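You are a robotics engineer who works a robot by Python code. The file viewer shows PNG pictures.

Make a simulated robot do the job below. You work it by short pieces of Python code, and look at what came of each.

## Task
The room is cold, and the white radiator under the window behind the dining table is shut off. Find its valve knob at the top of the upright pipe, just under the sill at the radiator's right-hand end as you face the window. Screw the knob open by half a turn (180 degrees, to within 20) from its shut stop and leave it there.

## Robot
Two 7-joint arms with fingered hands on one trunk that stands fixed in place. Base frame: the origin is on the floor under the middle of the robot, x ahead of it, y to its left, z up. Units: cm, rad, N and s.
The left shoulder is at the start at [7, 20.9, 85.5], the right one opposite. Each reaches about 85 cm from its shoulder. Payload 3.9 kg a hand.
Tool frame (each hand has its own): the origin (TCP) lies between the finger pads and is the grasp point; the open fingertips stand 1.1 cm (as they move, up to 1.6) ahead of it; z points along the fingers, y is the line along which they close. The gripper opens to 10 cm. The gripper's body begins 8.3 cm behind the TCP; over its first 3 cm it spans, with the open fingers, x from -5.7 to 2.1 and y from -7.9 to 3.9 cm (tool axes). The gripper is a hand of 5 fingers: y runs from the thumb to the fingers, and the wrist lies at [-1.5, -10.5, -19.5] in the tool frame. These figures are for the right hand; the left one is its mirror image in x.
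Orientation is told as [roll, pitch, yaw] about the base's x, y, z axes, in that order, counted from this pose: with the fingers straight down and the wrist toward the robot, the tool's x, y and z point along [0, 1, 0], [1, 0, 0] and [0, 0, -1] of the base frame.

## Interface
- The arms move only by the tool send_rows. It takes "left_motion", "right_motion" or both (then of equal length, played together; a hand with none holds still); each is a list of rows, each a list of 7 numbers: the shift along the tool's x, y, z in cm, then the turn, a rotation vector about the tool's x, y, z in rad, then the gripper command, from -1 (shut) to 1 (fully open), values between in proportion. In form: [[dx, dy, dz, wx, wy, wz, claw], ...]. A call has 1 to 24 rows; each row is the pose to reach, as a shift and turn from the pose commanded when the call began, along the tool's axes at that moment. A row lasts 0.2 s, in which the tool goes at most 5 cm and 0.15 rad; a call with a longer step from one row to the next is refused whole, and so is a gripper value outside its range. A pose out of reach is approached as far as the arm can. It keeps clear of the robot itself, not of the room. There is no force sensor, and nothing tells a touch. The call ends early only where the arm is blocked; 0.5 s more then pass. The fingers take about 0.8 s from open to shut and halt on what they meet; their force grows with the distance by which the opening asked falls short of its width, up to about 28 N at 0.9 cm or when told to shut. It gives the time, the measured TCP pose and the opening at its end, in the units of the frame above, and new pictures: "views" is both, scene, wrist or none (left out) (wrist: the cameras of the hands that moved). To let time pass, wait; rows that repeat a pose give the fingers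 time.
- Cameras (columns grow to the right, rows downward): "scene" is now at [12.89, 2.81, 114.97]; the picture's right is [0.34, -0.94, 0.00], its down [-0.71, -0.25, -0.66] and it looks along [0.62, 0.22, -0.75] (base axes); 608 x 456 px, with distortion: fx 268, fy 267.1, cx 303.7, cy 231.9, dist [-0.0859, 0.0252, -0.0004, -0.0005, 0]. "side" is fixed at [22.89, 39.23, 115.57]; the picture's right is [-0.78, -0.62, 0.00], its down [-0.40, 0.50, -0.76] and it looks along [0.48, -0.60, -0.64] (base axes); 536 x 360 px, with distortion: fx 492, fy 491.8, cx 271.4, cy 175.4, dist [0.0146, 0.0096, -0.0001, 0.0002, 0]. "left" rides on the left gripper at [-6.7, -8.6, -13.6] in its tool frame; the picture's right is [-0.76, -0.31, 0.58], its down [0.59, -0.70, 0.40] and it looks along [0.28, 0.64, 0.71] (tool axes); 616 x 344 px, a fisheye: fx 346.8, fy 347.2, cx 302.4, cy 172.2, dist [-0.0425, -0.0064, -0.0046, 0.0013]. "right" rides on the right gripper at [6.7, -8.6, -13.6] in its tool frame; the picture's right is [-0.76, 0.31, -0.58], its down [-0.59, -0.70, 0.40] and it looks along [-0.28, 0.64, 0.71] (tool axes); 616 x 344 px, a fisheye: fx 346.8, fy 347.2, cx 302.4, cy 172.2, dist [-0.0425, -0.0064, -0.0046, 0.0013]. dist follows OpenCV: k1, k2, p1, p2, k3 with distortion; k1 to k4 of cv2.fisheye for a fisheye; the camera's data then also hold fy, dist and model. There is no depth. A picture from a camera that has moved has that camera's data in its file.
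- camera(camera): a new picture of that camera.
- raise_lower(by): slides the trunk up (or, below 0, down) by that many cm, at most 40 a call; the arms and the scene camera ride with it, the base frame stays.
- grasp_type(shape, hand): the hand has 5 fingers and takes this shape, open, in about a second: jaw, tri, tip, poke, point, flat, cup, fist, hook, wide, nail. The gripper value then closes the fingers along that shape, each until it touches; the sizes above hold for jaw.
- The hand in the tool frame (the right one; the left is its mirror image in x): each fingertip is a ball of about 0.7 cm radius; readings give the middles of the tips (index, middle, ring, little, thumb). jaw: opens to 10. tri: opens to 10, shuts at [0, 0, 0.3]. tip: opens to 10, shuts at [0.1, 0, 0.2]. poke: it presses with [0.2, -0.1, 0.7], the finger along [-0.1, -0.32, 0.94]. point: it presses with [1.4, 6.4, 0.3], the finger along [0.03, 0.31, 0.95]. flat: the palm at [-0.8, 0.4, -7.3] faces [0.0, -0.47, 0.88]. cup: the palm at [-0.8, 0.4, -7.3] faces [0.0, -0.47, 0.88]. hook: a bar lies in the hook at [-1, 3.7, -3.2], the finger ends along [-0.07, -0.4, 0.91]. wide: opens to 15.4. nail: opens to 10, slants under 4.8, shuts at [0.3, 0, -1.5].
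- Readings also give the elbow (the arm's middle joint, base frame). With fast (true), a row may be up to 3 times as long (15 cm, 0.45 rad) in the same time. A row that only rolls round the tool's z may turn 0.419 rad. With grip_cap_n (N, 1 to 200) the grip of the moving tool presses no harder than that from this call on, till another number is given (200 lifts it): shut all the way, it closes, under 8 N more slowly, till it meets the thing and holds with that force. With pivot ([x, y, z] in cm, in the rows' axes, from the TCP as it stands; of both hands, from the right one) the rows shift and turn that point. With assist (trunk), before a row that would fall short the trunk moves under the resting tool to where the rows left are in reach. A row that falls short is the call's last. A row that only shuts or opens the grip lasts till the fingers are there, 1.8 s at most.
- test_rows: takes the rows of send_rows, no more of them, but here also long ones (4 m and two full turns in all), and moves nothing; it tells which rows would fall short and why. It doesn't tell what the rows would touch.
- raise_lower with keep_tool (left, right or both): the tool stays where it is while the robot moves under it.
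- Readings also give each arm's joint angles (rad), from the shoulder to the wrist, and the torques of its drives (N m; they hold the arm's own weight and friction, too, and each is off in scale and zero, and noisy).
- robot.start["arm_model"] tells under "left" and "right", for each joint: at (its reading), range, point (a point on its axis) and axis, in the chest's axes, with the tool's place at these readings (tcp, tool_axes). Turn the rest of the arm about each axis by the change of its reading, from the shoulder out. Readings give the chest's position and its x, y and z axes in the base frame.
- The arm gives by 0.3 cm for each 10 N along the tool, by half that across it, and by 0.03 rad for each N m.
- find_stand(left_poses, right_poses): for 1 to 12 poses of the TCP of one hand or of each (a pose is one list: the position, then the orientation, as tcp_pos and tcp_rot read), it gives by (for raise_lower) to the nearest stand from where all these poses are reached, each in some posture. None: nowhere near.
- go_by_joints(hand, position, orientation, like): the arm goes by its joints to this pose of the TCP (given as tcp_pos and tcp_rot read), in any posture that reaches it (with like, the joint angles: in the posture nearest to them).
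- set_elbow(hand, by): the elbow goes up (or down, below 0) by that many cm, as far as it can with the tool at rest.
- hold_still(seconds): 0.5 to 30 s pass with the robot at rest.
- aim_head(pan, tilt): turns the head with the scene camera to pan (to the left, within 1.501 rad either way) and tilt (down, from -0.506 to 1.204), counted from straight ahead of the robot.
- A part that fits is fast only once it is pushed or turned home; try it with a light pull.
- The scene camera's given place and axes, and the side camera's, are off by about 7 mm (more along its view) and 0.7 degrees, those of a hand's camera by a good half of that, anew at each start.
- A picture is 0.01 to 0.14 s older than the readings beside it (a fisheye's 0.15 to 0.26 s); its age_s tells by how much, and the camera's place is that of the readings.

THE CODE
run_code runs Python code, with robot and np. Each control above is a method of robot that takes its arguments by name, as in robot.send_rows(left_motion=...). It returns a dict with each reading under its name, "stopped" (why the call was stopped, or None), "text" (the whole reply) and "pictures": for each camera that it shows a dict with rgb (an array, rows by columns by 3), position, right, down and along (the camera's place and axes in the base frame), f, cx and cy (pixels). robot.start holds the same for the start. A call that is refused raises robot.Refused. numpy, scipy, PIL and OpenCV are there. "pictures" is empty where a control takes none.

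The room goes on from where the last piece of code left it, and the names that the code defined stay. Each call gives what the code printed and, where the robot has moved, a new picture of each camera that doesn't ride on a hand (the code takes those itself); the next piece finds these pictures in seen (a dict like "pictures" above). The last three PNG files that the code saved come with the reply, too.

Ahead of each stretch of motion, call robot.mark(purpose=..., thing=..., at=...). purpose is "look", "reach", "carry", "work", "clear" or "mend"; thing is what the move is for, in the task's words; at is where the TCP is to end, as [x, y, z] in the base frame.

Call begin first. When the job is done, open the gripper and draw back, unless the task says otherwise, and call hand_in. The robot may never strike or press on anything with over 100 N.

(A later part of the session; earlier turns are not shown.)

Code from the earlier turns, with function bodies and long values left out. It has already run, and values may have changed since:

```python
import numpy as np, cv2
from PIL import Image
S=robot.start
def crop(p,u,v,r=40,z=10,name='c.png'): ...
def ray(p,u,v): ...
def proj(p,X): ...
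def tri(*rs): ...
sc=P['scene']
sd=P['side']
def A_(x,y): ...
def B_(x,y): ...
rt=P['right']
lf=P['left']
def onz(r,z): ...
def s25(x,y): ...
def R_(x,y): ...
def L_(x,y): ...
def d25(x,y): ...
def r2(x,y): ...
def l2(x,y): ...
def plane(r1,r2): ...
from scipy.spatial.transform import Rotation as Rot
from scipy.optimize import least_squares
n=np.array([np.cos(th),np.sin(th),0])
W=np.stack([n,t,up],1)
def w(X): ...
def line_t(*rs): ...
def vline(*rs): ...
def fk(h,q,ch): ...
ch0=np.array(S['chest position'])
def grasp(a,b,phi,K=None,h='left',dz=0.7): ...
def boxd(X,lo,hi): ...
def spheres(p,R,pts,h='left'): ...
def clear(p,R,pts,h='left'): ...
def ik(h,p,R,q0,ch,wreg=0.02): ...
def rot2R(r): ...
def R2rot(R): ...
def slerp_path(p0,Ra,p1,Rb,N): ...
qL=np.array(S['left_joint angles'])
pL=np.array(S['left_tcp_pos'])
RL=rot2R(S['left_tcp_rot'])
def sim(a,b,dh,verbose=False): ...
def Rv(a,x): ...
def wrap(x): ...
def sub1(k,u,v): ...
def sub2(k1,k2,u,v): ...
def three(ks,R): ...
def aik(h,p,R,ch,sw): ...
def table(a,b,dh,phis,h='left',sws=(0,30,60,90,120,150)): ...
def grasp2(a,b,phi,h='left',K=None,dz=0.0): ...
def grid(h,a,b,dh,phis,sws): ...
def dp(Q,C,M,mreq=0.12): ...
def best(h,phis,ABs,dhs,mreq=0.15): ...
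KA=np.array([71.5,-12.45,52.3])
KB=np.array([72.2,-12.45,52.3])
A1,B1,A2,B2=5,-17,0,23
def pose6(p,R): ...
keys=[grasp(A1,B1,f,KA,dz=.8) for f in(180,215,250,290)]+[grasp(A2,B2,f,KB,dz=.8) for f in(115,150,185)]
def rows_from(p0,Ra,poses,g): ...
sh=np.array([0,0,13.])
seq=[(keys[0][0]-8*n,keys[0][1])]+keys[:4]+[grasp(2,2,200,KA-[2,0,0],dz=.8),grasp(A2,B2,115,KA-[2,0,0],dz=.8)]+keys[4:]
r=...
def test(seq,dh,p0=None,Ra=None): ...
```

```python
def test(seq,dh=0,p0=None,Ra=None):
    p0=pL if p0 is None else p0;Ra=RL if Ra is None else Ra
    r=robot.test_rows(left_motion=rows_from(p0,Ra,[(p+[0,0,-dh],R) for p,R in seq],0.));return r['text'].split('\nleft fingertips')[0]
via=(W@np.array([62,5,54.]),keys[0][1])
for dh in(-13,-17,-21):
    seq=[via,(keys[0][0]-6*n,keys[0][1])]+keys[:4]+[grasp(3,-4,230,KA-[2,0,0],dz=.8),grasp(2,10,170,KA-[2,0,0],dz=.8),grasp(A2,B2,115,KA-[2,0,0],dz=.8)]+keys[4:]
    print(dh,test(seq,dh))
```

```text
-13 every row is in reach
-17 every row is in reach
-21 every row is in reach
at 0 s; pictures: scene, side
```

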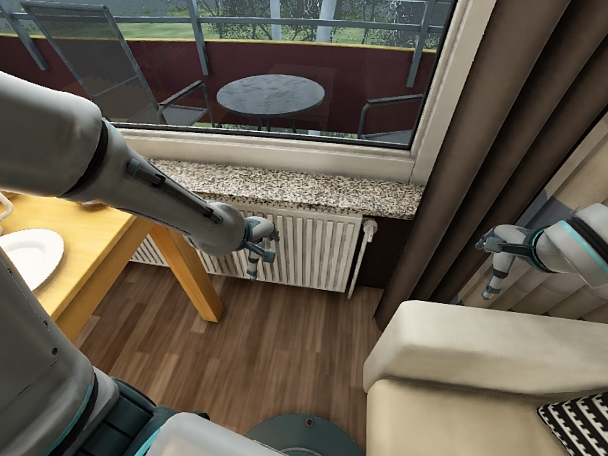

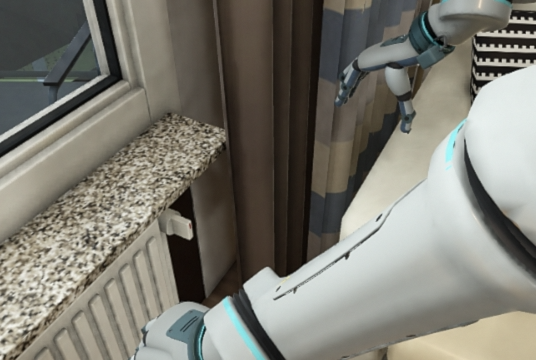

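```python
X,e=tri(s25(920,978),d25(970,880));print('seat corner',w(X),e)
from scipy.interpolate import CubicSpline
def approach(p0,Ra,p1,Rb,N,c):
    rv=Rot.from_matrix(Ra.T@Rb).as_rotvec();out=[]
    for f in np.arange(1,N+1)/N:
        s=0.6*f+0.4*(3*f*f-2*f**3)
        out.append(((1-s)**2*p0+2*s*(1-s)*c+s*s*p1,Ra@Rot.from_rotvec(rv*s).as_matrix()))
    return out
dh=-15
pre=(keys[0][0]-6*n,keys[0][1])
print(np.linalg.norm(Rot.from_matrix(RL.T@pre[1]).as_rotvec()))
path=approach(pL+[0,0,dh],RL,*pre,18,W@np.array([65,10,53.]))
print(test(path+keys[:4],dh))
q=qL.copy()
for p,R in path:
    q,e=ik('left',p,R,q,ch0+[0,0,dh],.01);_,_,pts,_=fk('left',q,ch0+[0,0,dh]);print(w(p).round(1),q,w(pts[3]).round(0),min(clear(p,R,pts).items(),key=lambda x:x[1]))
```

```text
seat corner [ 31.26 -15.1   36.39] [2.22, 2.22]
1.7635871048410545
left hand would fall short: row 9 (row 9: the arm would meet the robot's body; short by 0.9 cm and 0.052 rad; another posture of the arm reaches the last pose; with assist the robot looks for a place from which the rows are in reach)
[49.7 14.1 51.2] [ 2.94  0.07 -0.12  2.41 -0.29  0.17  0.01] [20. 20. 98.] ('sill', 14.3)
[51.1 13.6 51.3] [ 2.91  0.04 -0.1   2.38 -0.31  0.22 -0.02] [20. 19. 98.] ('sill', 13.1)
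[52.5 13.  51.5] [ 2.88 -0.01 -0.08  2.36 -0.33  0.27 -0.05] [21. 17. 98.] ('sill', 12.0)
[54.  12.2 51.6] [ 2.85 -0.06 -0.07  2.32 -0.35  0.33 -0.09] [22. 15. 97.] ('sill', 10.9)
[55.6 11.2 51.8] [ 2.81 -0.12 -0.06  2.29 -0.37  0.39 -0.14] [22. 14. 97.] ('sill', 9.8)
[57.  10.1 51.9] [ 2.77 -0.19 -0.05  2.26 -0.38  0.46 -0.19] [23. 11. 96.] ('sill', 8.8)
[58.5  8.7 52. ] [ 2.73 -0.26 -0.04  2.23 -0.39  0.53 -0.24] [23.  9. 95.] ('sill', 7.9)
[59.8  7.2 52.1] [ 2.7  -0.34 -0.04  2.19 -0.39  0.6  -0.3 ] [23.  7. 94.] ('sill', 7.2)
[61.   5.5 52.1] [ 2.66 -0.4  -0.04  2.16 -0.37  0.67 -0.38] [23.  5. 93.] ('sill', 6.7)
[62.1  3.6 52.1] [ 2.63 -0.4  -0.01  2.12 -0.32  0.72 -0.56] [24.  5. 92.] ('sill', 6.4)
[63.   1.6 52.1] [ 2.59 -0.4   0.02  2.08 -0.28  0.77 -0.72] [25.  5. 91.] ('sill', 6.2)
[63.7 -0.5 52.1] [ 2.55 -0.4   0.05  2.04 -0.25  0.82 -0.87] [26.  5. 91.] ('sill', 6.2)
[64.3 -2.6 52. ] [ 2.52 -0.4   0.07  2.   -0.24  0.86 -1.01] [26.  4. 90.] ('sill', 6.3)
[64.8 -4.8 51.9] [ 2.48 -0.4   0.1   1.95 -0.24  0.9  -1.14] [27.  4. 89.] ('sill', 6.6)
[65.1 -6.9 51.8] [ 2.44 -0.4   0.12  1.91 -0.24  0.93 -1.25] [28.  4. 89.] ('sill', 6.9)
[65.3 -9.  51.7] [ 2.41 -0.4   0.15  1.87 -0.25  0.95 -1.35] [28.  4. 88.] ('sill', 7.2)
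[ 65.4 -10.8  51.6] [ 2.38 -0.4   0.16  1.83 -0.26  0.96 -1.44] [29.  4. 87.] ('curtain', 7.5)
[ 65.5 -12.4  51.5] [ 2.35 -0.4   0.18  1.79 -0.27  0.97 -1.52] [29.  4. 87.] ('curtain', 6.0)
at 0 s; pictures: scene, side
```

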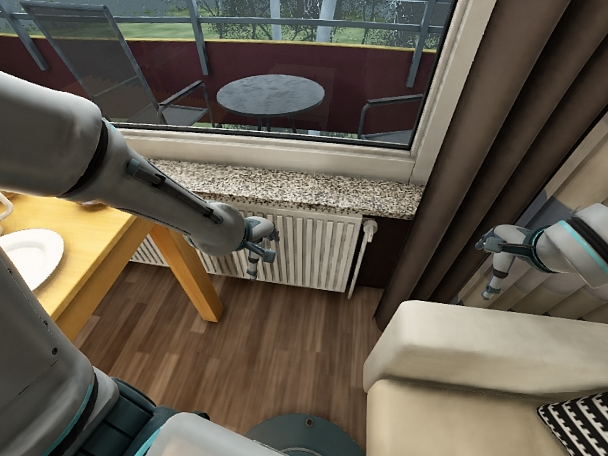

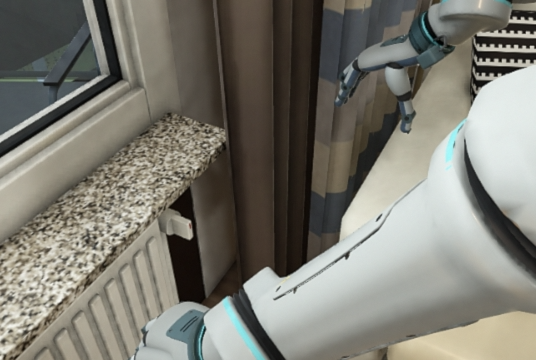

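```python
robot.mark(purpose="reach",thing="valve knob",at=[float(x) for x in pre[0]])
r=robot.raise_lower(by=-15,keep_tool='right');print(r['text'])
def state(r):
    global pL,RL,qL,chn
    pL=np.array(r['left_tcp_pos']);RL=rot2R(r['left_tcp_rot']);qL=np.array(r['left_joint angles']);chn=np.array(r['chest position'])
state(r)
def approach(p0,Ra,p1,Rb,N,c,Nr):
    rv=Rot.from_matrix(Ra.T@Rb).as_rotvec();out=[]
    sm=lambda f:0.7*f+0.3*(3*f*f-2*f**3)
    for i in range(1,N+1):
        s=sm(i/N);sr=sm(min(1,i/Nr))
        out.append(((1-s)**2*p0+2*s*(1-s)*c+s*s*p1,Ra@Rot.from_rotvec(rv*sr).as_matrix()))
    return out
for c,N,Nr in [([65,14,53],18,14),([66,18,53],18,14),([66,20,53],20,14)]:
    path=approach(pL,RL,*pre,N,W@np.array(c,float),Nr)
    print(c,N,Nr,test(path+keys[:4]))
```

```text
t: 2.8
left_tcp_pos: [44.94, 23.46, 51.03]
left_tcp_rot: [0.0, 0.001, 0.001]
left_gripper_width: 10.02
left_shape: jaw
left_fingertips: [[-0.6, 5.48, -0.07], [1.09, 5.64, 0.39], [2.8, 5.82, -0.04], [4.25, 5.43, -2.13], [-0.01, -5.82, 0.32]]
left_joint angles: [2.962, 0.103, -0.131, 2.426, -0.264, 0.136, 0.03]
left_joint torques: [7.98, -2.09, 0.61, -6.11, -0.05, 0.62, -0.01]
left_elbow: [15.44, 23.89, 98.23]
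right_tcp_pos: [50.91, -20.39, 74.19]
right_tcp_rot: [-0.001, 0.001, 0.001]
right_gripper_width: 9.98
right_shape: jaw
right_fingertips: [[0.63, 5.54, -0.01], [-1.14, 5.67, 0.38], [-2.79, 5.72, 0.0], [-4.33, 5.28, -2.05], [0.03, -5.81, 0.34]]
right_joint angles: [2.962, 0.848, 0.63, 1.929, 1.559, 1.326, -2.744]
right_joint torques: [9.43, -6.57, 5.91, -6.73, -0.52, -0.66, -0.02]
right_elbow: [13.25, -41.3, 90.1]
trunk travel left (down, up): [-34.7, 49.3]
chest position: [-0.02, -0.02, 70.61]
chest axes: [[1.0, 0.0, 0.0001], [0.0, 1.0, 0.0], [-0.0001, 0.0, 1.0]]
head pan, tilt: [0.342, 0.848]
[65, 14, 53] 18 14 every row is in reach
[66, 18, 53] 18 14 every row is in reach
[66, 20, 53] 20 14 every row is in reach
at 3 s; pictures: scene, side
```

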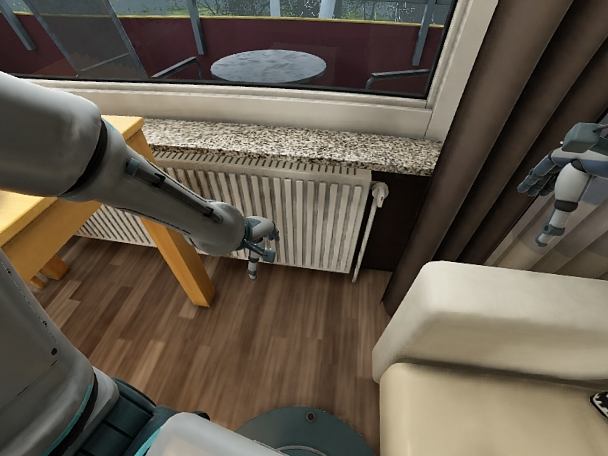

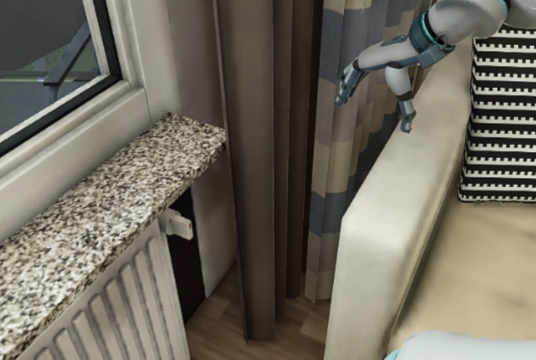

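```python
path=approach(pL,RL,*pre,18,W@np.array([65,14,53.]),14)
q=qL.copy();mn=[]
for p,R in path:
    q,e=ik('left',p,R,q,chn,.01);_,_,pts,_=fk('left',q,chn);mn.append(min(clear(p,R,pts).values()))
print(mn)
assert min(mn)>3
robot.mark(purpose="reach",thing="valve knob",at=[float(x) for x in pre[0]])
r=robot.send_rows(left_motion=rows_from(pL,RL,path,np.linspace(.95,0,18)));print(r['text']);state(r)
pC,RC=pre
def shots():
    return {c:robot.camera(camera=c)['pictures'][c] for c in('left','right','scene','side')}
def big(p,name,z=2): Image.fromarray(cv2.resize(p['rgb'],None,fx=z,fy=z,interpolation=cv2.INTER_CUBIC)).save(name)
P1=shots();big(P1['left'],'l.png');big(P1['right'],'r.png')
```

```text
[14.1, 13.1, 12.0, 11.1, 10.3, 9.6, 9.0, 8.5, 8.2, 8.1, 8.0, 8.0, 8.2, 8.3, 8.1, 8.0, 8.0, 6.0]
t: 6.9
left_tcp_pos: [66.64, 0.26, 51.28]
left_tcp_rot: [1.275, 0.028, -1.295]
left_gripper_width: 4.9
left_shape: jaw
left_fingertips: [[-0.56, 3.1, 0.46], [1.08, 3.06, 0.41], [2.65, 3.31, -0.04], [4.13, 3.35, -1.33], [0.03, -3.02, 0.25]]
left_joint angles: [2.278, -0.171, 0.323, 1.784, -0.272, 0.962, -1.799]
left_joint torques: [16.07, 3.56, 1.0, -6.09, -0.12, 0.87, 0.09]
left_elbow: [30.45, 15.01, 86.64]
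right_tcp_pos: [50.89, -20.31, 74.23]
right_tcp_rot: [-0.001, 0.001, 0.001]
right_gripper_width: 9.98
right_shape: jaw
right_fingertips: [[0.63, 5.54, -0.01], [-1.14, 5.67, 0.38], [-2.79, 5.72, 0.0], [-4.33, 5.28, -2.05], [0.03, -5.81, 0.34]]
right_joint angles: [2.962, 0.85, 0.628, 1.932, 1.557, 1.323, -2.74]
right_joint torques: [9.27, -5.81, 5.97, -7.15, -0.42, -0.6, -0.07]
right_elbow: [12.97, -41.47, 90.19]
left joints allow a turn about the tool's z of: [0.349, -6.283]
trunk travel left (down, up): [-34.7, 49.3]
chest position: [0.0, -0.06, 70.59]
chest axes: [[1.0, 0.0, 0.0001], [0.0, 1.0, 0.0], [-0.0001, 0.0, 1.0]]
head pan, tilt: [0.342, 0.848]
at 7 s; pictures: scene, side, l.png, r.png
```

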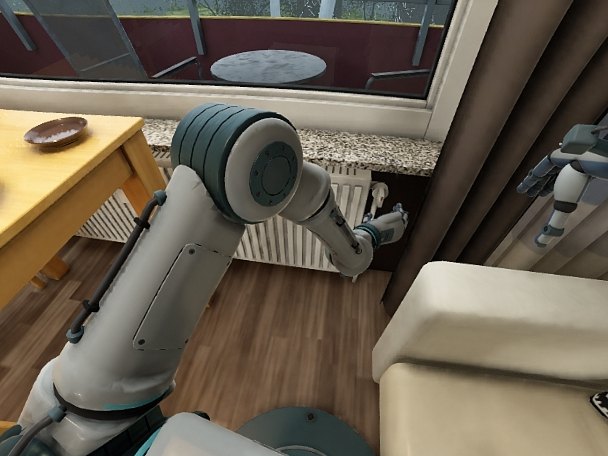

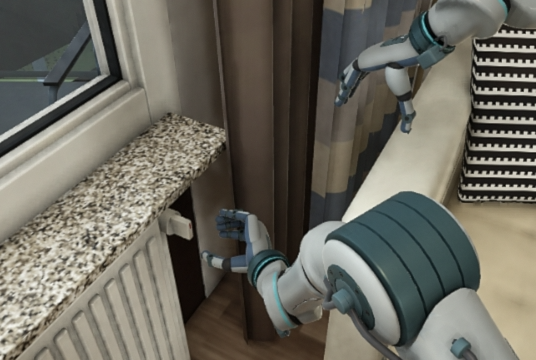

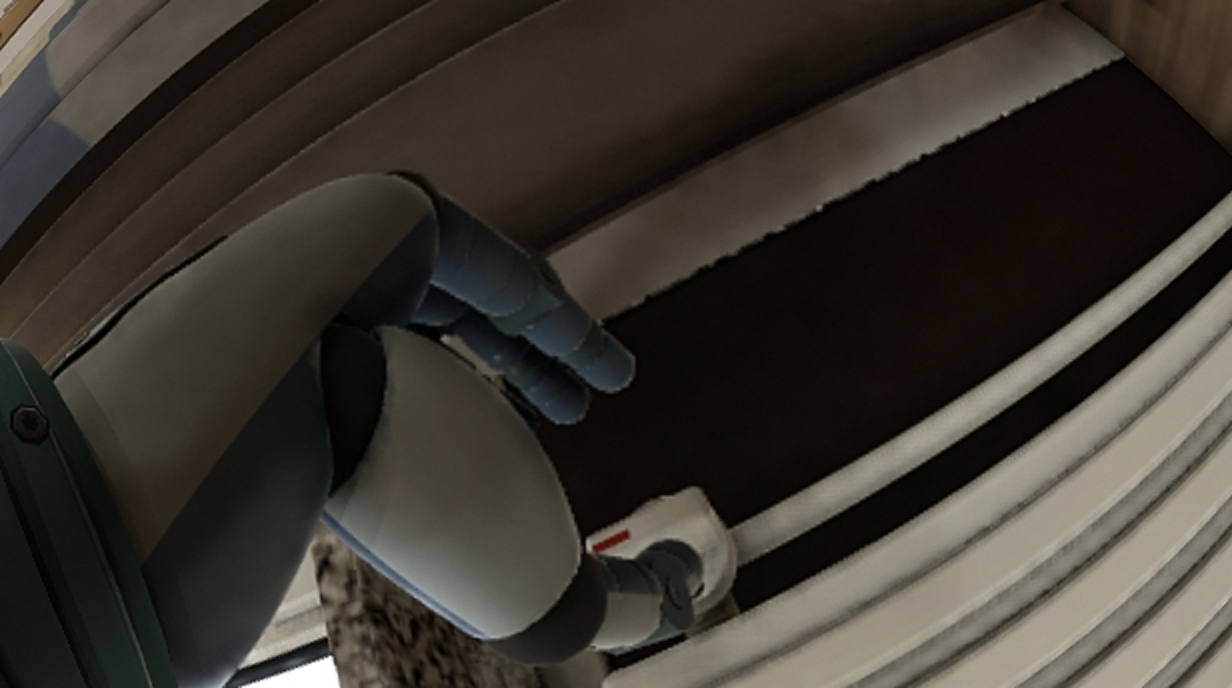

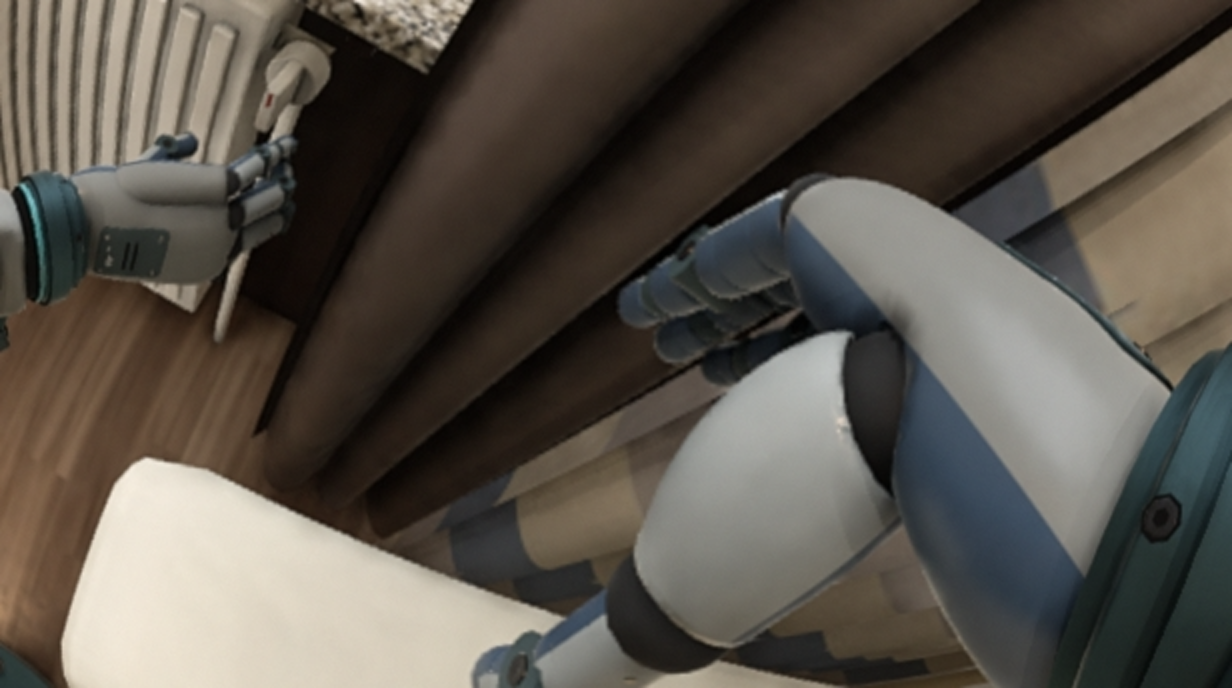

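```python
kn=dict(n0=70.3,t=-12.45,z=52.3,L=3.4,hh=2.0,ht=0.55,rb=2.15)
def knob_lines(kn,psi=0):
    Q=Rot.from_rotvec(np.array([-1.,0,0])*np.radians(psi)).as_matrix();c=np.array([kn['n0'],kn['t'],kn['z']])
    L=[];f=lambda *a:W@(c+Q@np.array(a,float))
    hh,ht,l=kn['hh'],kn['ht'],kn['L']
    rect=[(-ht,-hh),(ht,-hh),(ht,hh),(-ht,hh),(-ht,-hh)]
    for d in(0,l): L.append([f(d,*a) for a in rect])
    for a in rect[:4]: L.append([f(0,*a),f(l,*a)])
    L.append([f(l,kn['rb']*np.cos(x),kn['rb']*np.sin(x)) for x in np.linspace(0,2*np.pi,33)])
    L.append([f(0,0,.6),f(0,0,1.7)])
    return L
def ov(p,r,psi=0,rad=45,z=10,draw=True,cen=None):
    c=proj(p,W@np.array([kn['n0']-1,kn['t'],kn['z']]) if cen is None else cen)[0];H,Wd=p['rgb'].shape[:2]
    x0=int(np.clip(c[0]-rad,0,Wd-2*rad));y0=int(np.clip(c[1]-rad,0,H-2*rad))
    I=cv2.resize(p['rgb'][y0:y0+2*rad,x0:x0+2*rad],None,fx=z,fy=z,interpolation=cv2.INTER_CUBIC)
    I=(255*(I/255.)**.75).astype(np.uint8)
    px=lambda X:((proj(p,np.array(X))-[x0,y0]+.5)*z-.5)
    if draw:
        for l in knob_lines(kn,psi): cv2.polylines(I,[px(l).round().astype(np.int32)],False,(0,255,0),1,cv2.LINE_AA)
        for X in np.array(r['left_fingertips'])@rot2R(r['left_tcp_rot']).T+r['left_tcp_pos']:
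            cv2.circle(I,tuple(int(a) for a in px([X])[0]),int(.7*p['f']*z/np.linalg.norm(X-p['position'])),(255,255,0),1,cv2.LINE_AA)
    print('origin',x0,y0,'zoom',z)
    return I
r1=r
Image.fromarray(ov(P1['left'],r1,rad=90,z=6,cen=pL+2*n)).save('a.png')
Image.fromarray(ov(P1['side'],r1,rad=50,z=10,cen=pL+2*n)).save('b.png')
Image.fromarray(ov(P1['right'],r1,rad=50,z=10)).save('c.png')
```

```text
origin 224 162 zoom 6
origin 154 190 zoom 10
origin 77 13 zoom 10
at 7 s; pictures: a.png, b.png, c.png
```

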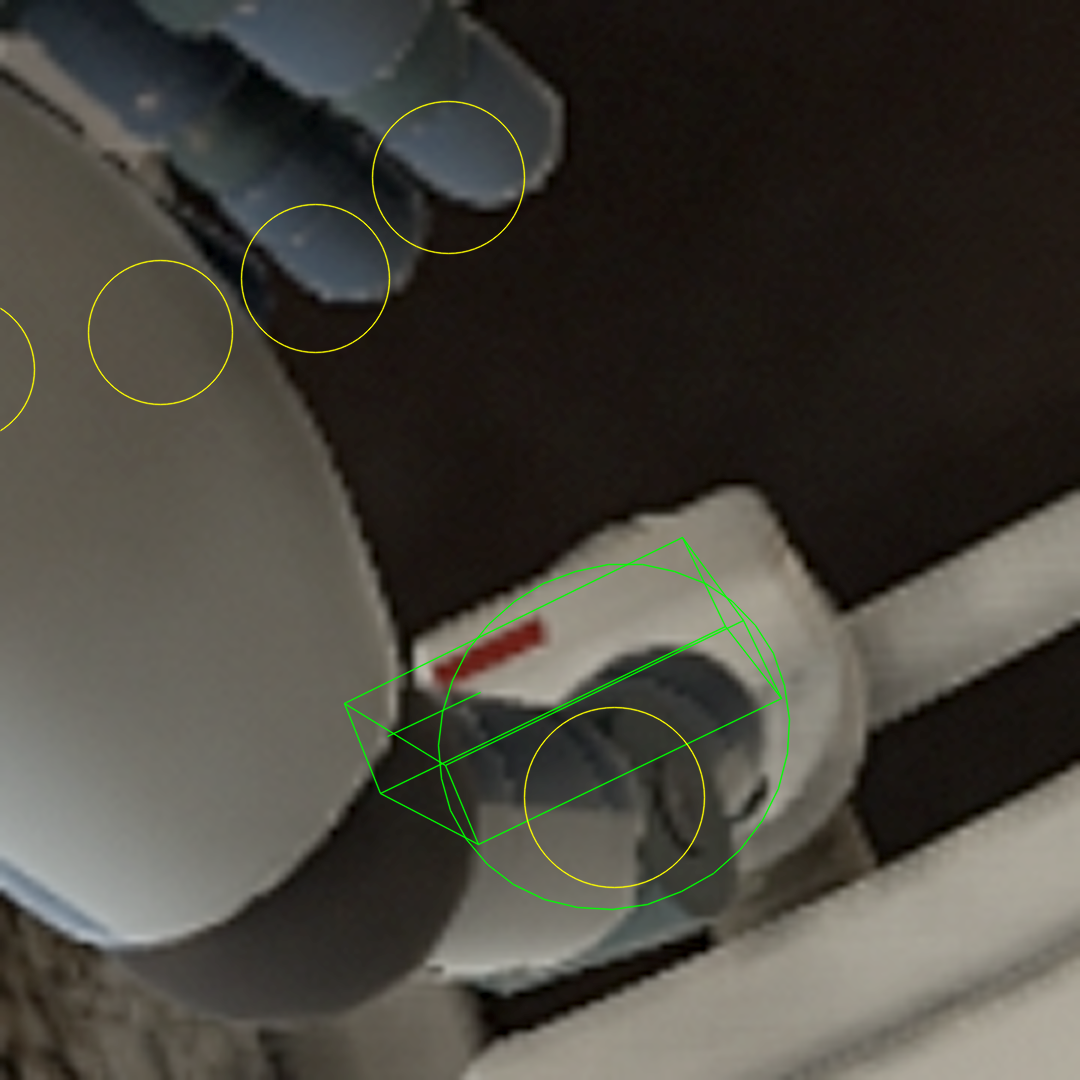

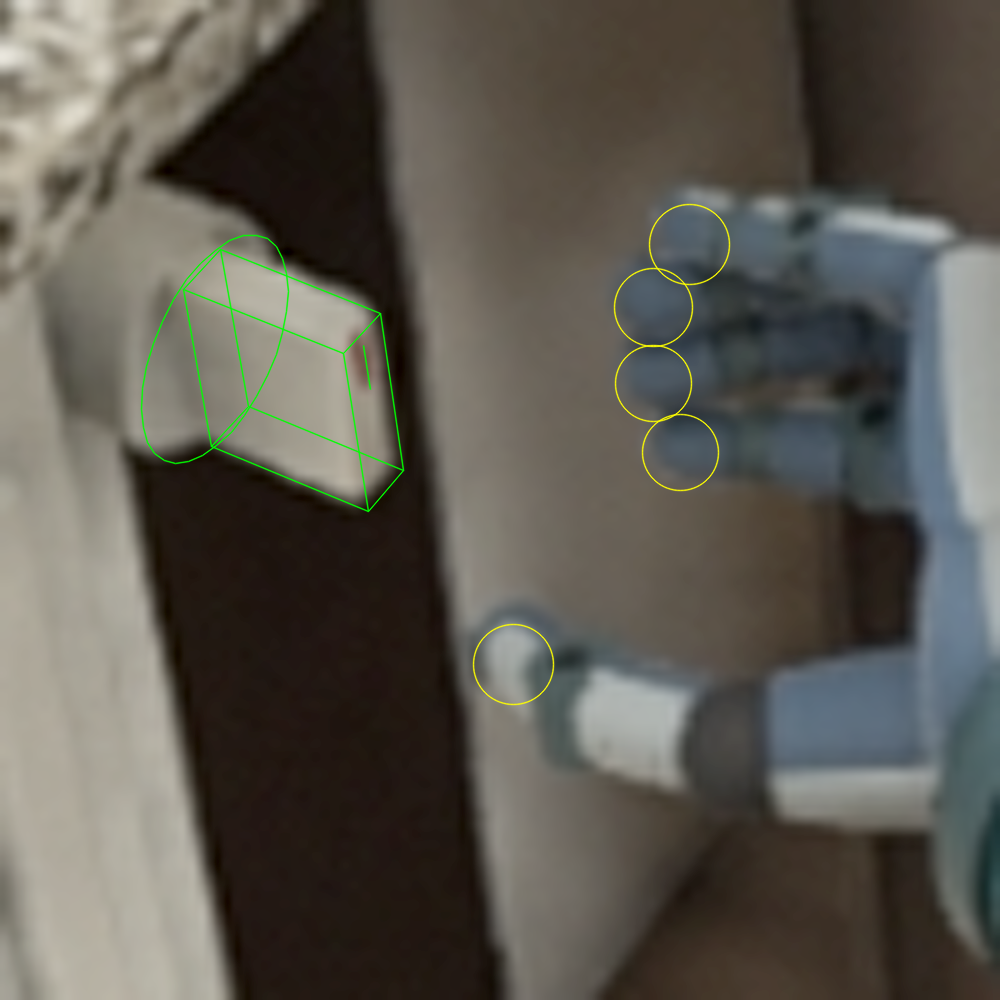

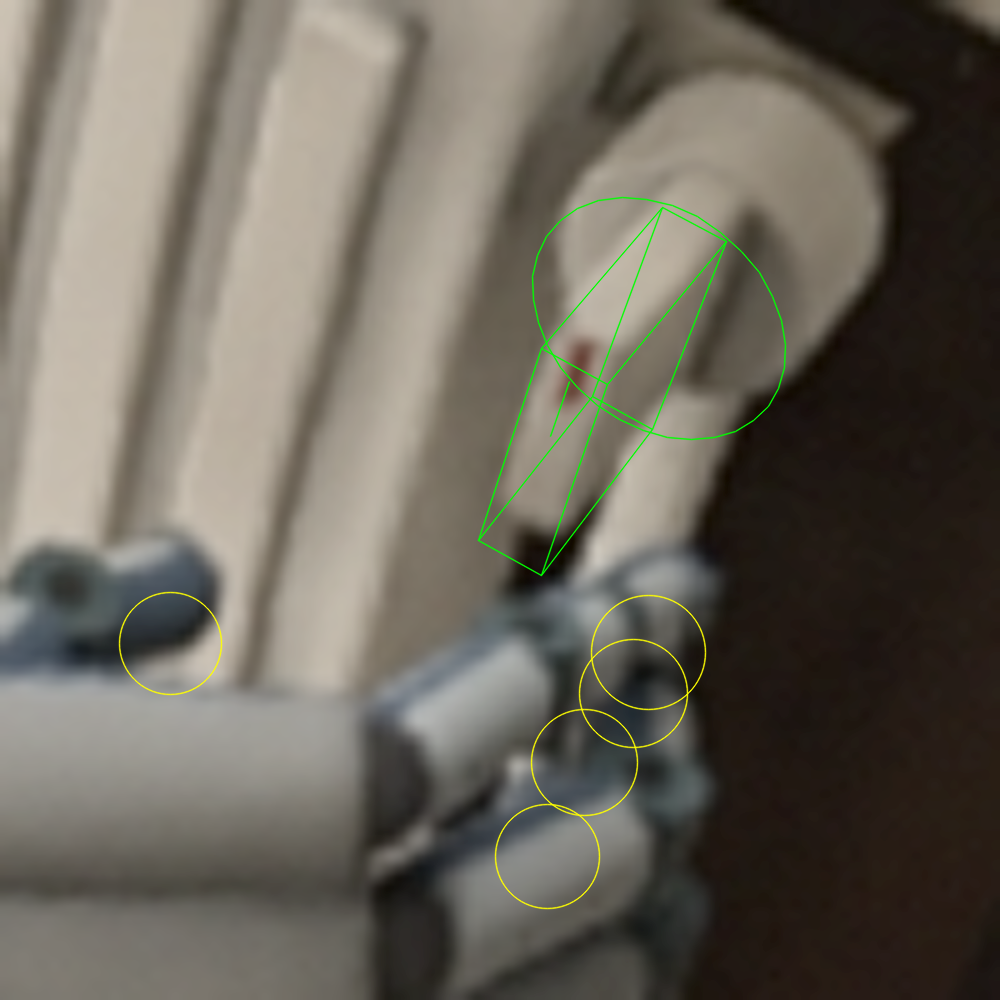

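```python
def cor(p,e):
    M=np.stack([p['right'],p['down'],p['along']],1);M2=M@Rot.from_rotvec(e[3:]).as_matrix()
    q=dict(p);q['position']=p['position']+M@e[:3];q['right'],q['down'],q['along']=M2.T;return q
def uv(x0,y0,z): return lambda x,y:np.array([x0+(x+.5)/z-.5,y0+(y+.5)/z-.5])
tipsW=lambda r,h='left':np.array(r[h+'_fingertips'])@rot2R(r[h+'_tcp_rot']).T+r[h+'_tcp_pos']
T1=tipsW(r1);T0=tipsW(S);TR=tipsW(S,'right')
uL=uv(224,162,6);uS=uv(154,190,10);uR=uv(77,13,10);f2=uv(0,0,2);f25=uv(0,0,2.5)
obs=[('left',P1['left'],T1[0],uL(490,132),2),('left',P1['left'],T1[1],uL(351,229),2),('left',P1['left'],T1[4],uL(675,738),3),
('side',P1['side'],T1[4],uS(516,643),1),('side',P1['side'],T1[0],uS(685,445),1),('side',P1['side'],T1[1],uS(660,375),1),('side',P1['side'],T1[2],uS(655,300),1),('side',P1['side'],T1[3],uS(690,230),1),
('right',P1['right'],T1[4],uR(170,588),1),('right',P1['right'],T1[3],uR(665,603),1.5),
('right',rt,TR[0],f2(643,303),2),('right',rt,TR[1],f2(679,340),2),('side',sd,TR[4],f25(1015,320),1),('side',sd,TR[0],f25(848,255),1),
('left',lf,T0[0],f2(577,300),2),('left',lf,T0[1],f2(540,335),2),
('scene',sc,T0[4],f25(632,691),1),('scene',sc,TR[4],f25(1214,738),1.5),
('left',P1['left'],'red',uL(489,652),.7),('side',P1['side'],'red',uS(358,360),.5),('right',P1['right'],'red',uR(577,371),.5),('scene',sc,'red',uv(323,195,10)(481,407),.5),
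('left',P1['left'],'bot',uL(765,520),2),('side',P1['side'],'bot',uS(383,483),.7),('right',P1['right'],'bot',uR(528,528),.7),('left',lf,'bot',uv(370,0,10)(690,45),.7),('scene',sc,'bot',uv(323,195,10)(465,470),.7),
('side',sd,'top',uv(133,180,10)(563,418),.7),('right',rt,'top',uv(108,2,12)(345,520),.7),('scene',sc,'top',uv(323,195,10)(484,390),.7),
('side',sd,'tb',uv(133,180,10)(402,365),1),('right',rt,'tb',uv(108,2,12)(490,355),1),
('scene',sc,'rb',f25(861,729),1),('right',rt,'rb',f2(193,311),1),('left',lf,'rb',f2(936,288),1),
('scene',sc,'pf',f25(873,745),1),('right',rt,'pf',f2(219,340),1),('left',lf,'pf',f2(950,296),1)]
cams=['left','right','side','scene'];pn=['red','bot','top','tb','rb','pf']
X0=np.array([[71.3,1.2,53.4],[71.4,1.2,50.3],[71.3,1.2,54.2],[74.7,1.9,54.2],[74.6,5.4,10],[78.8,2.6,0]])
sig=np.array([[.3]*3+[.005]*3,[.3]*3+[.005]*3,[.5,.5,.8]+[.009]*3,[.5,.5,.8]+[.009]*3])
def bundle(obs):
    def f(x):
        E=x[:24].reshape(4,6);X=x[24:].reshape(-1,3);o=[(E/sig).ravel()]
        for c,p,pt,u,s in obs:
            o.append((proj(cor(p,E[cams.index(c)]),X[pn.index(pt)] if isinstance(pt,str) else pt)[0]-u)/s)
        return np.concatenate(o)
    s=least_squares(f,np.r_[np.zeros(24),X0.ravel()],x_scale='jac');return s
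s=bundle(obs);E=dict(zip(cams,s.x[:24].reshape(4,6)));XX=s.x[24:].reshape(-1,3)
sdv=np.sqrt(np.diag(np.linalg.inv(s.jac.T@s.jac)))[24:].reshape(-1,3)
for a,b,c in zip(pn,XX,sdv): print(a,w(b),c)
for c in cams: print(c,E[c][:3],np.degrees(E[c][3:]))
print(s.fun[24:].reshape(-1,2).T)
```

```text
red [ 70.56 -12.55  53.13] [0.1  0.06 0.06]
bot [ 70.59 -12.57  49.9 ] [0.14 0.08 0.11]
top [ 70.62 -12.56  54.05] [0.17 0.1  0.19]
tb [ 74.14 -12.55  53.86] [0.25 0.14 0.26]
rb [74.78 -9.19  9.64] [0.57 0.22 1.02]
pf [ 78.35 -12.74  -2.07] [0.73 0.25 1.38]
left [-0.29  0.49 -0.11] [0.03 0.07 0.08]
right [-0.13  0.18  0.2 ] [-0.31  0.01 -0.32]
side [-0.01  0.05 -0.01] [-0.08 -0.04 -0.18]
scene [ 0.17 -0.35  0.01] [ 0.48  0.2  -0.34]
[[-1.   -0.54 -1.3  -0.1  -0.28 -0.49  0.04  0.22  0.66 -0.58 -0.03 -0.08
  -0.07 -0.08  0.12  1.01  0.03 -0.47  0.29  0.72  0.2   0.22 -0.06 -0.45
  -0.07  0.68 -0.25  0.09 -0.12  0.6  -0.19 -0.2  -0.2  -0.13 -0.36 -0.2
  -0.01 -0.13]
 [-0.57 -0.14 -0.22  0.95 -0.41 -0.25 -0.35  0.31  1.02  0.26 -0.4  -0.17
  -0.21  0.06  0.33  0.78  0.54 -0.22  0.42 -0.2   0.11 -0.28 -0.45  0.07
  -0.72  0.    0.22  0.38  0.04 -0.76 -0.32  0.21  0.23  0.37 -0.35  0.33
   0.05 -0.21]]
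at 7 s; pictures: none, as the robot has not moved
```

```python
kn.update(n0=70.58,t=-12.56,z=51.97,L=3.5,hh=2.05,ht=0.5,rb=2.15)
def corr(Ps): return {c:cor(p,E[c]) for c,p in Ps.items()}
C1=corr(P1)
Image.fromarray(ov(C1['left'],r1,rad=90,z=6,cen=pL+2*n)).save('a.png')
Image.fromarray(np.hstack([ov(C1['side'],r1,rad=40,z=10,cen=pL+3*n),ov(C1['right'],r1,rad=40,z=10)])).save('b.png')
KA=np.array([71.9,-12.56,51.97]);KB=np.array([72.4,-12.56,51.97])
tipsShut=np.array([[-.6,1.2,.3],[1.1,1.2,.4],[2.7,1.2,0],[4.3,.9,-1.2],[0,-1.2,.3]])
for K,a,b,f in[(KA,A1,B1,180),(KB,A2,B2,180)]:
    p,R=grasp(a,b,f,K,dz=.8);print(w(tipsShut@R.T+p)-[kn['n0'],kn['t'],kn['z']])
    print(w(np.array(r1['left_fingertips'])@R.T+p)-[kn['n0'],kn['t'],kn['z']])
print('cmd vs measured',w(pC),w(pL),Rot.from_matrix(RC.T@RL).as_rotvec())
```

```text
origin 229 153 zoom 6
origin 160 197 zoom 10
origin 88 19 zoom 10
[[ 1.53 -1.17 -1.49]
 [ 2.12 -1.16  0.1 ]
 [ 2.21 -1.2   1.75]
 [ 1.51 -1.    3.64]
 [ 1.51  1.22 -0.86]]
[[ 1.85 -3.05 -1.55]
 [ 2.28 -3.01  0.04]
 [ 2.33 -3.3   1.66]
 [ 1.54 -3.45  3.45]
 [ 1.32  3.03 -0.77]]
[[ 2.33 -1.2  -1.24]
 [ 1.76 -1.2   0.37]
 [ 0.77 -1.2   1.69]
 [-0.96 -0.9   2.69]
 [ 2.1   1.2  -0.68]]
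[[ 2.46 -3.1  -1.14]
 [ 1.78 -3.06  0.35]
 [ 0.75 -3.31  1.62]
 [-1.02 -3.35  2.48]
 [ 2.04  3.02 -0.67]]
cmd vs measured [ 65.5  -12.45  51.5 ] [ 65.47 -12.46  51.28] [ 0. -0.  0.]
at 7 s; pictures: a.png, b.png
```

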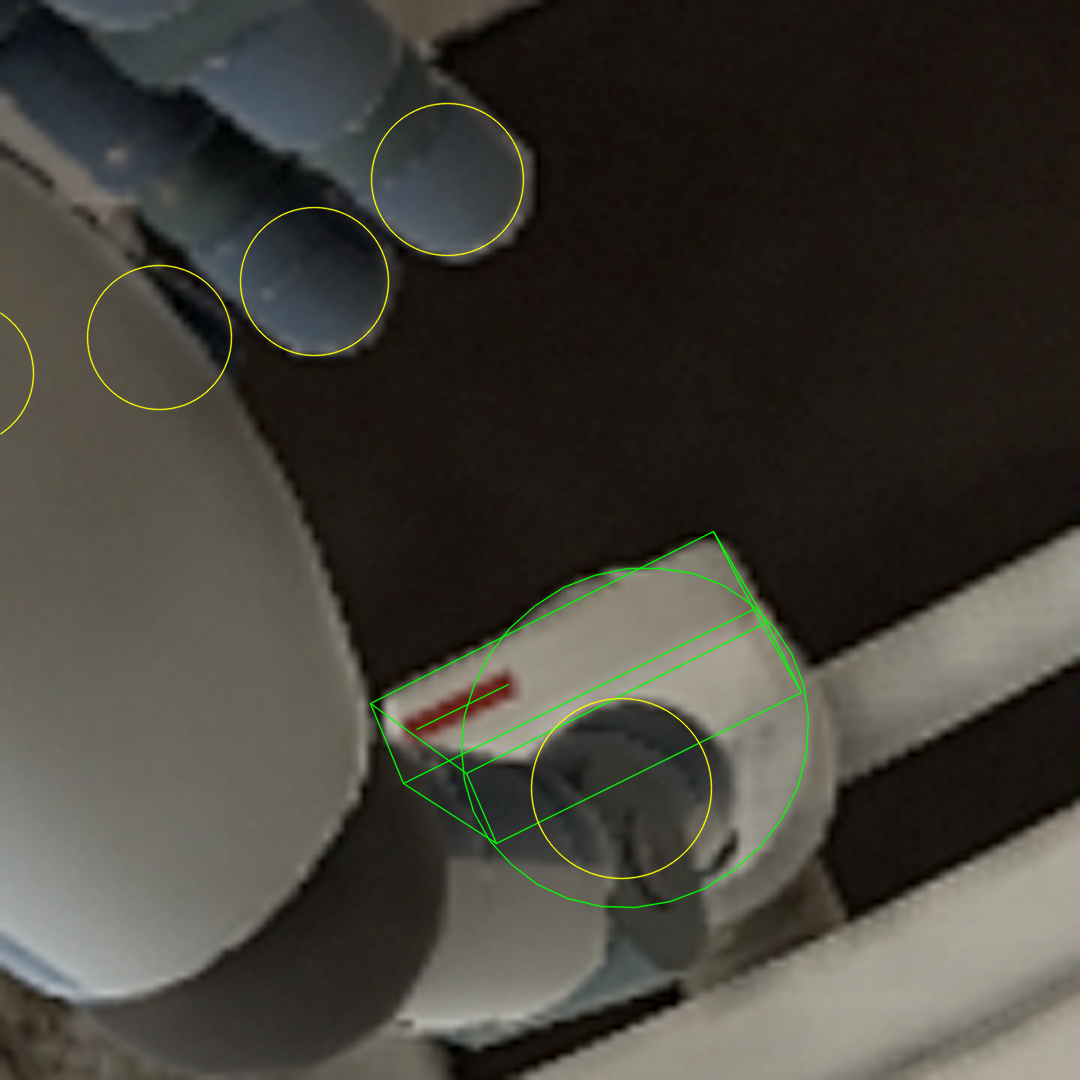

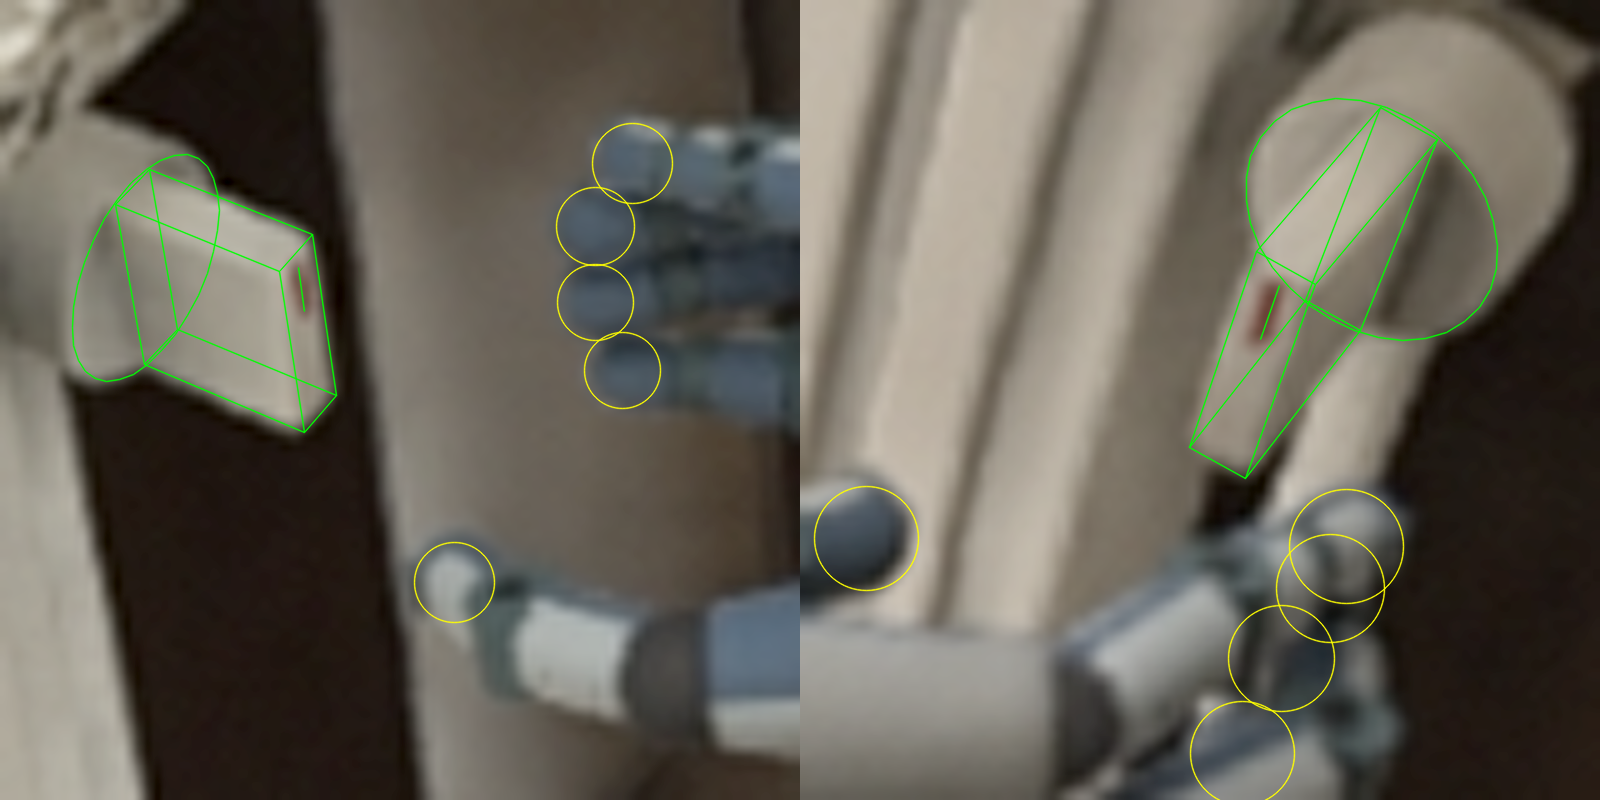

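```python
KA=np.array([72.0,-12.56,51.97])
g1=grasp(A1,B1,180,KA,dz=.85)
fr=[.2,.45,.7,.9,1.0]
path=[(pL+(g1[0]-pL)*f,g1[1]) for f in fr]+[g1]
robot.mark(purpose="reach",thing="valve knob",at=[float(x) for x in g1[0]])
r=robot.send_rows(left_motion=rows_from(pL,RL,path,[0,0,0,0,0,-1]));print(r['text']);state(r)
print(w(pL),w(g1[0]));print(w(tipsW(r))-[kn['n0'],kn['t'],kn['z']])
r2_=r;C2=corr(shots())
Image.fromarray(ov(C2['left'],r,rad=90,z=6)).save('a.png')
Image.fromarray(np.hstack([ov(C2['side'],r,rad=40,z=10),ov(C2['right'],r,rad=40,z=10)])).save('b.png')
```

```text
t: 11.0
left_tcp_pos: [73.29, 1.18, 51.25]
left_tcp_rot: [1.274, 0.03, -1.3]
left_gripper_width: 0.16
left_shape: jaw
left_fingertips: [[-0.75, 0.86, 0.19], [1.27, 0.88, 0.38], [2.82, 0.84, 0.09], [4.15, 0.6, -1.16], [-0.04, -1.33, 0.33]]
left_joint angles: [2.143, -0.119, 0.297, 1.517, -0.326, 0.775, -1.73]
left_joint torques: [17.64, 2.85, 0.62, -7.04, 0.41, 0.81, 0.2]
left_elbow: [32.47, 16.33, 83.57]
right_tcp_pos: [50.89, -20.32, 74.22]
right_tcp_rot: [-0.001, 0.001, 0.001]
right_gripper_width: 9.98
right_shape: jaw
right_fingertips: [[0.63, 5.54, -0.01], [-1.14, 5.67, 0.38], [-2.79, 5.72, 0.0], [-4.33, 5.28, -2.05], [0.03, -5.81, 0.34]]
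right_joint angles: [2.962, 0.85, 0.63, 1.932, 1.557, 1.323, -2.742]
right_joint torques: [9.42, -6.34, 6.05, -7.18, -0.42, -0.58, -0.06]
right_elbow: [12.83, -41.66, 90.06]
left joints allow a turn about the tool's z of: [0.698, -2.618]
trunk travel left (down, up): [-34.7, 49.3]
chest position: [0.01, -0.07, 70.56]
chest axes: [[1.0, -0.0001, 0.0], [0.0001, 1.0, 0.0002], [0.0, -0.0002, 1.0]]
head pan, tilt: [0.342, 0.848]
[ 72.17 -12.83  51.25] [ 72.   -12.56  51.12]
[[ 1.62 -1.1  -1.52]
 [ 2.39 -1.12  0.36]
 [ 2.57 -1.11  1.92]
 [ 1.75 -0.98  3.57]
 [ 1.79  1.09 -0.81]]
origin 193 131 zoom 6
origin 155 191 zoom 10
origin 88 19 zoom 10
at 11 s; pictures: scene, side, a.png, b.png
```

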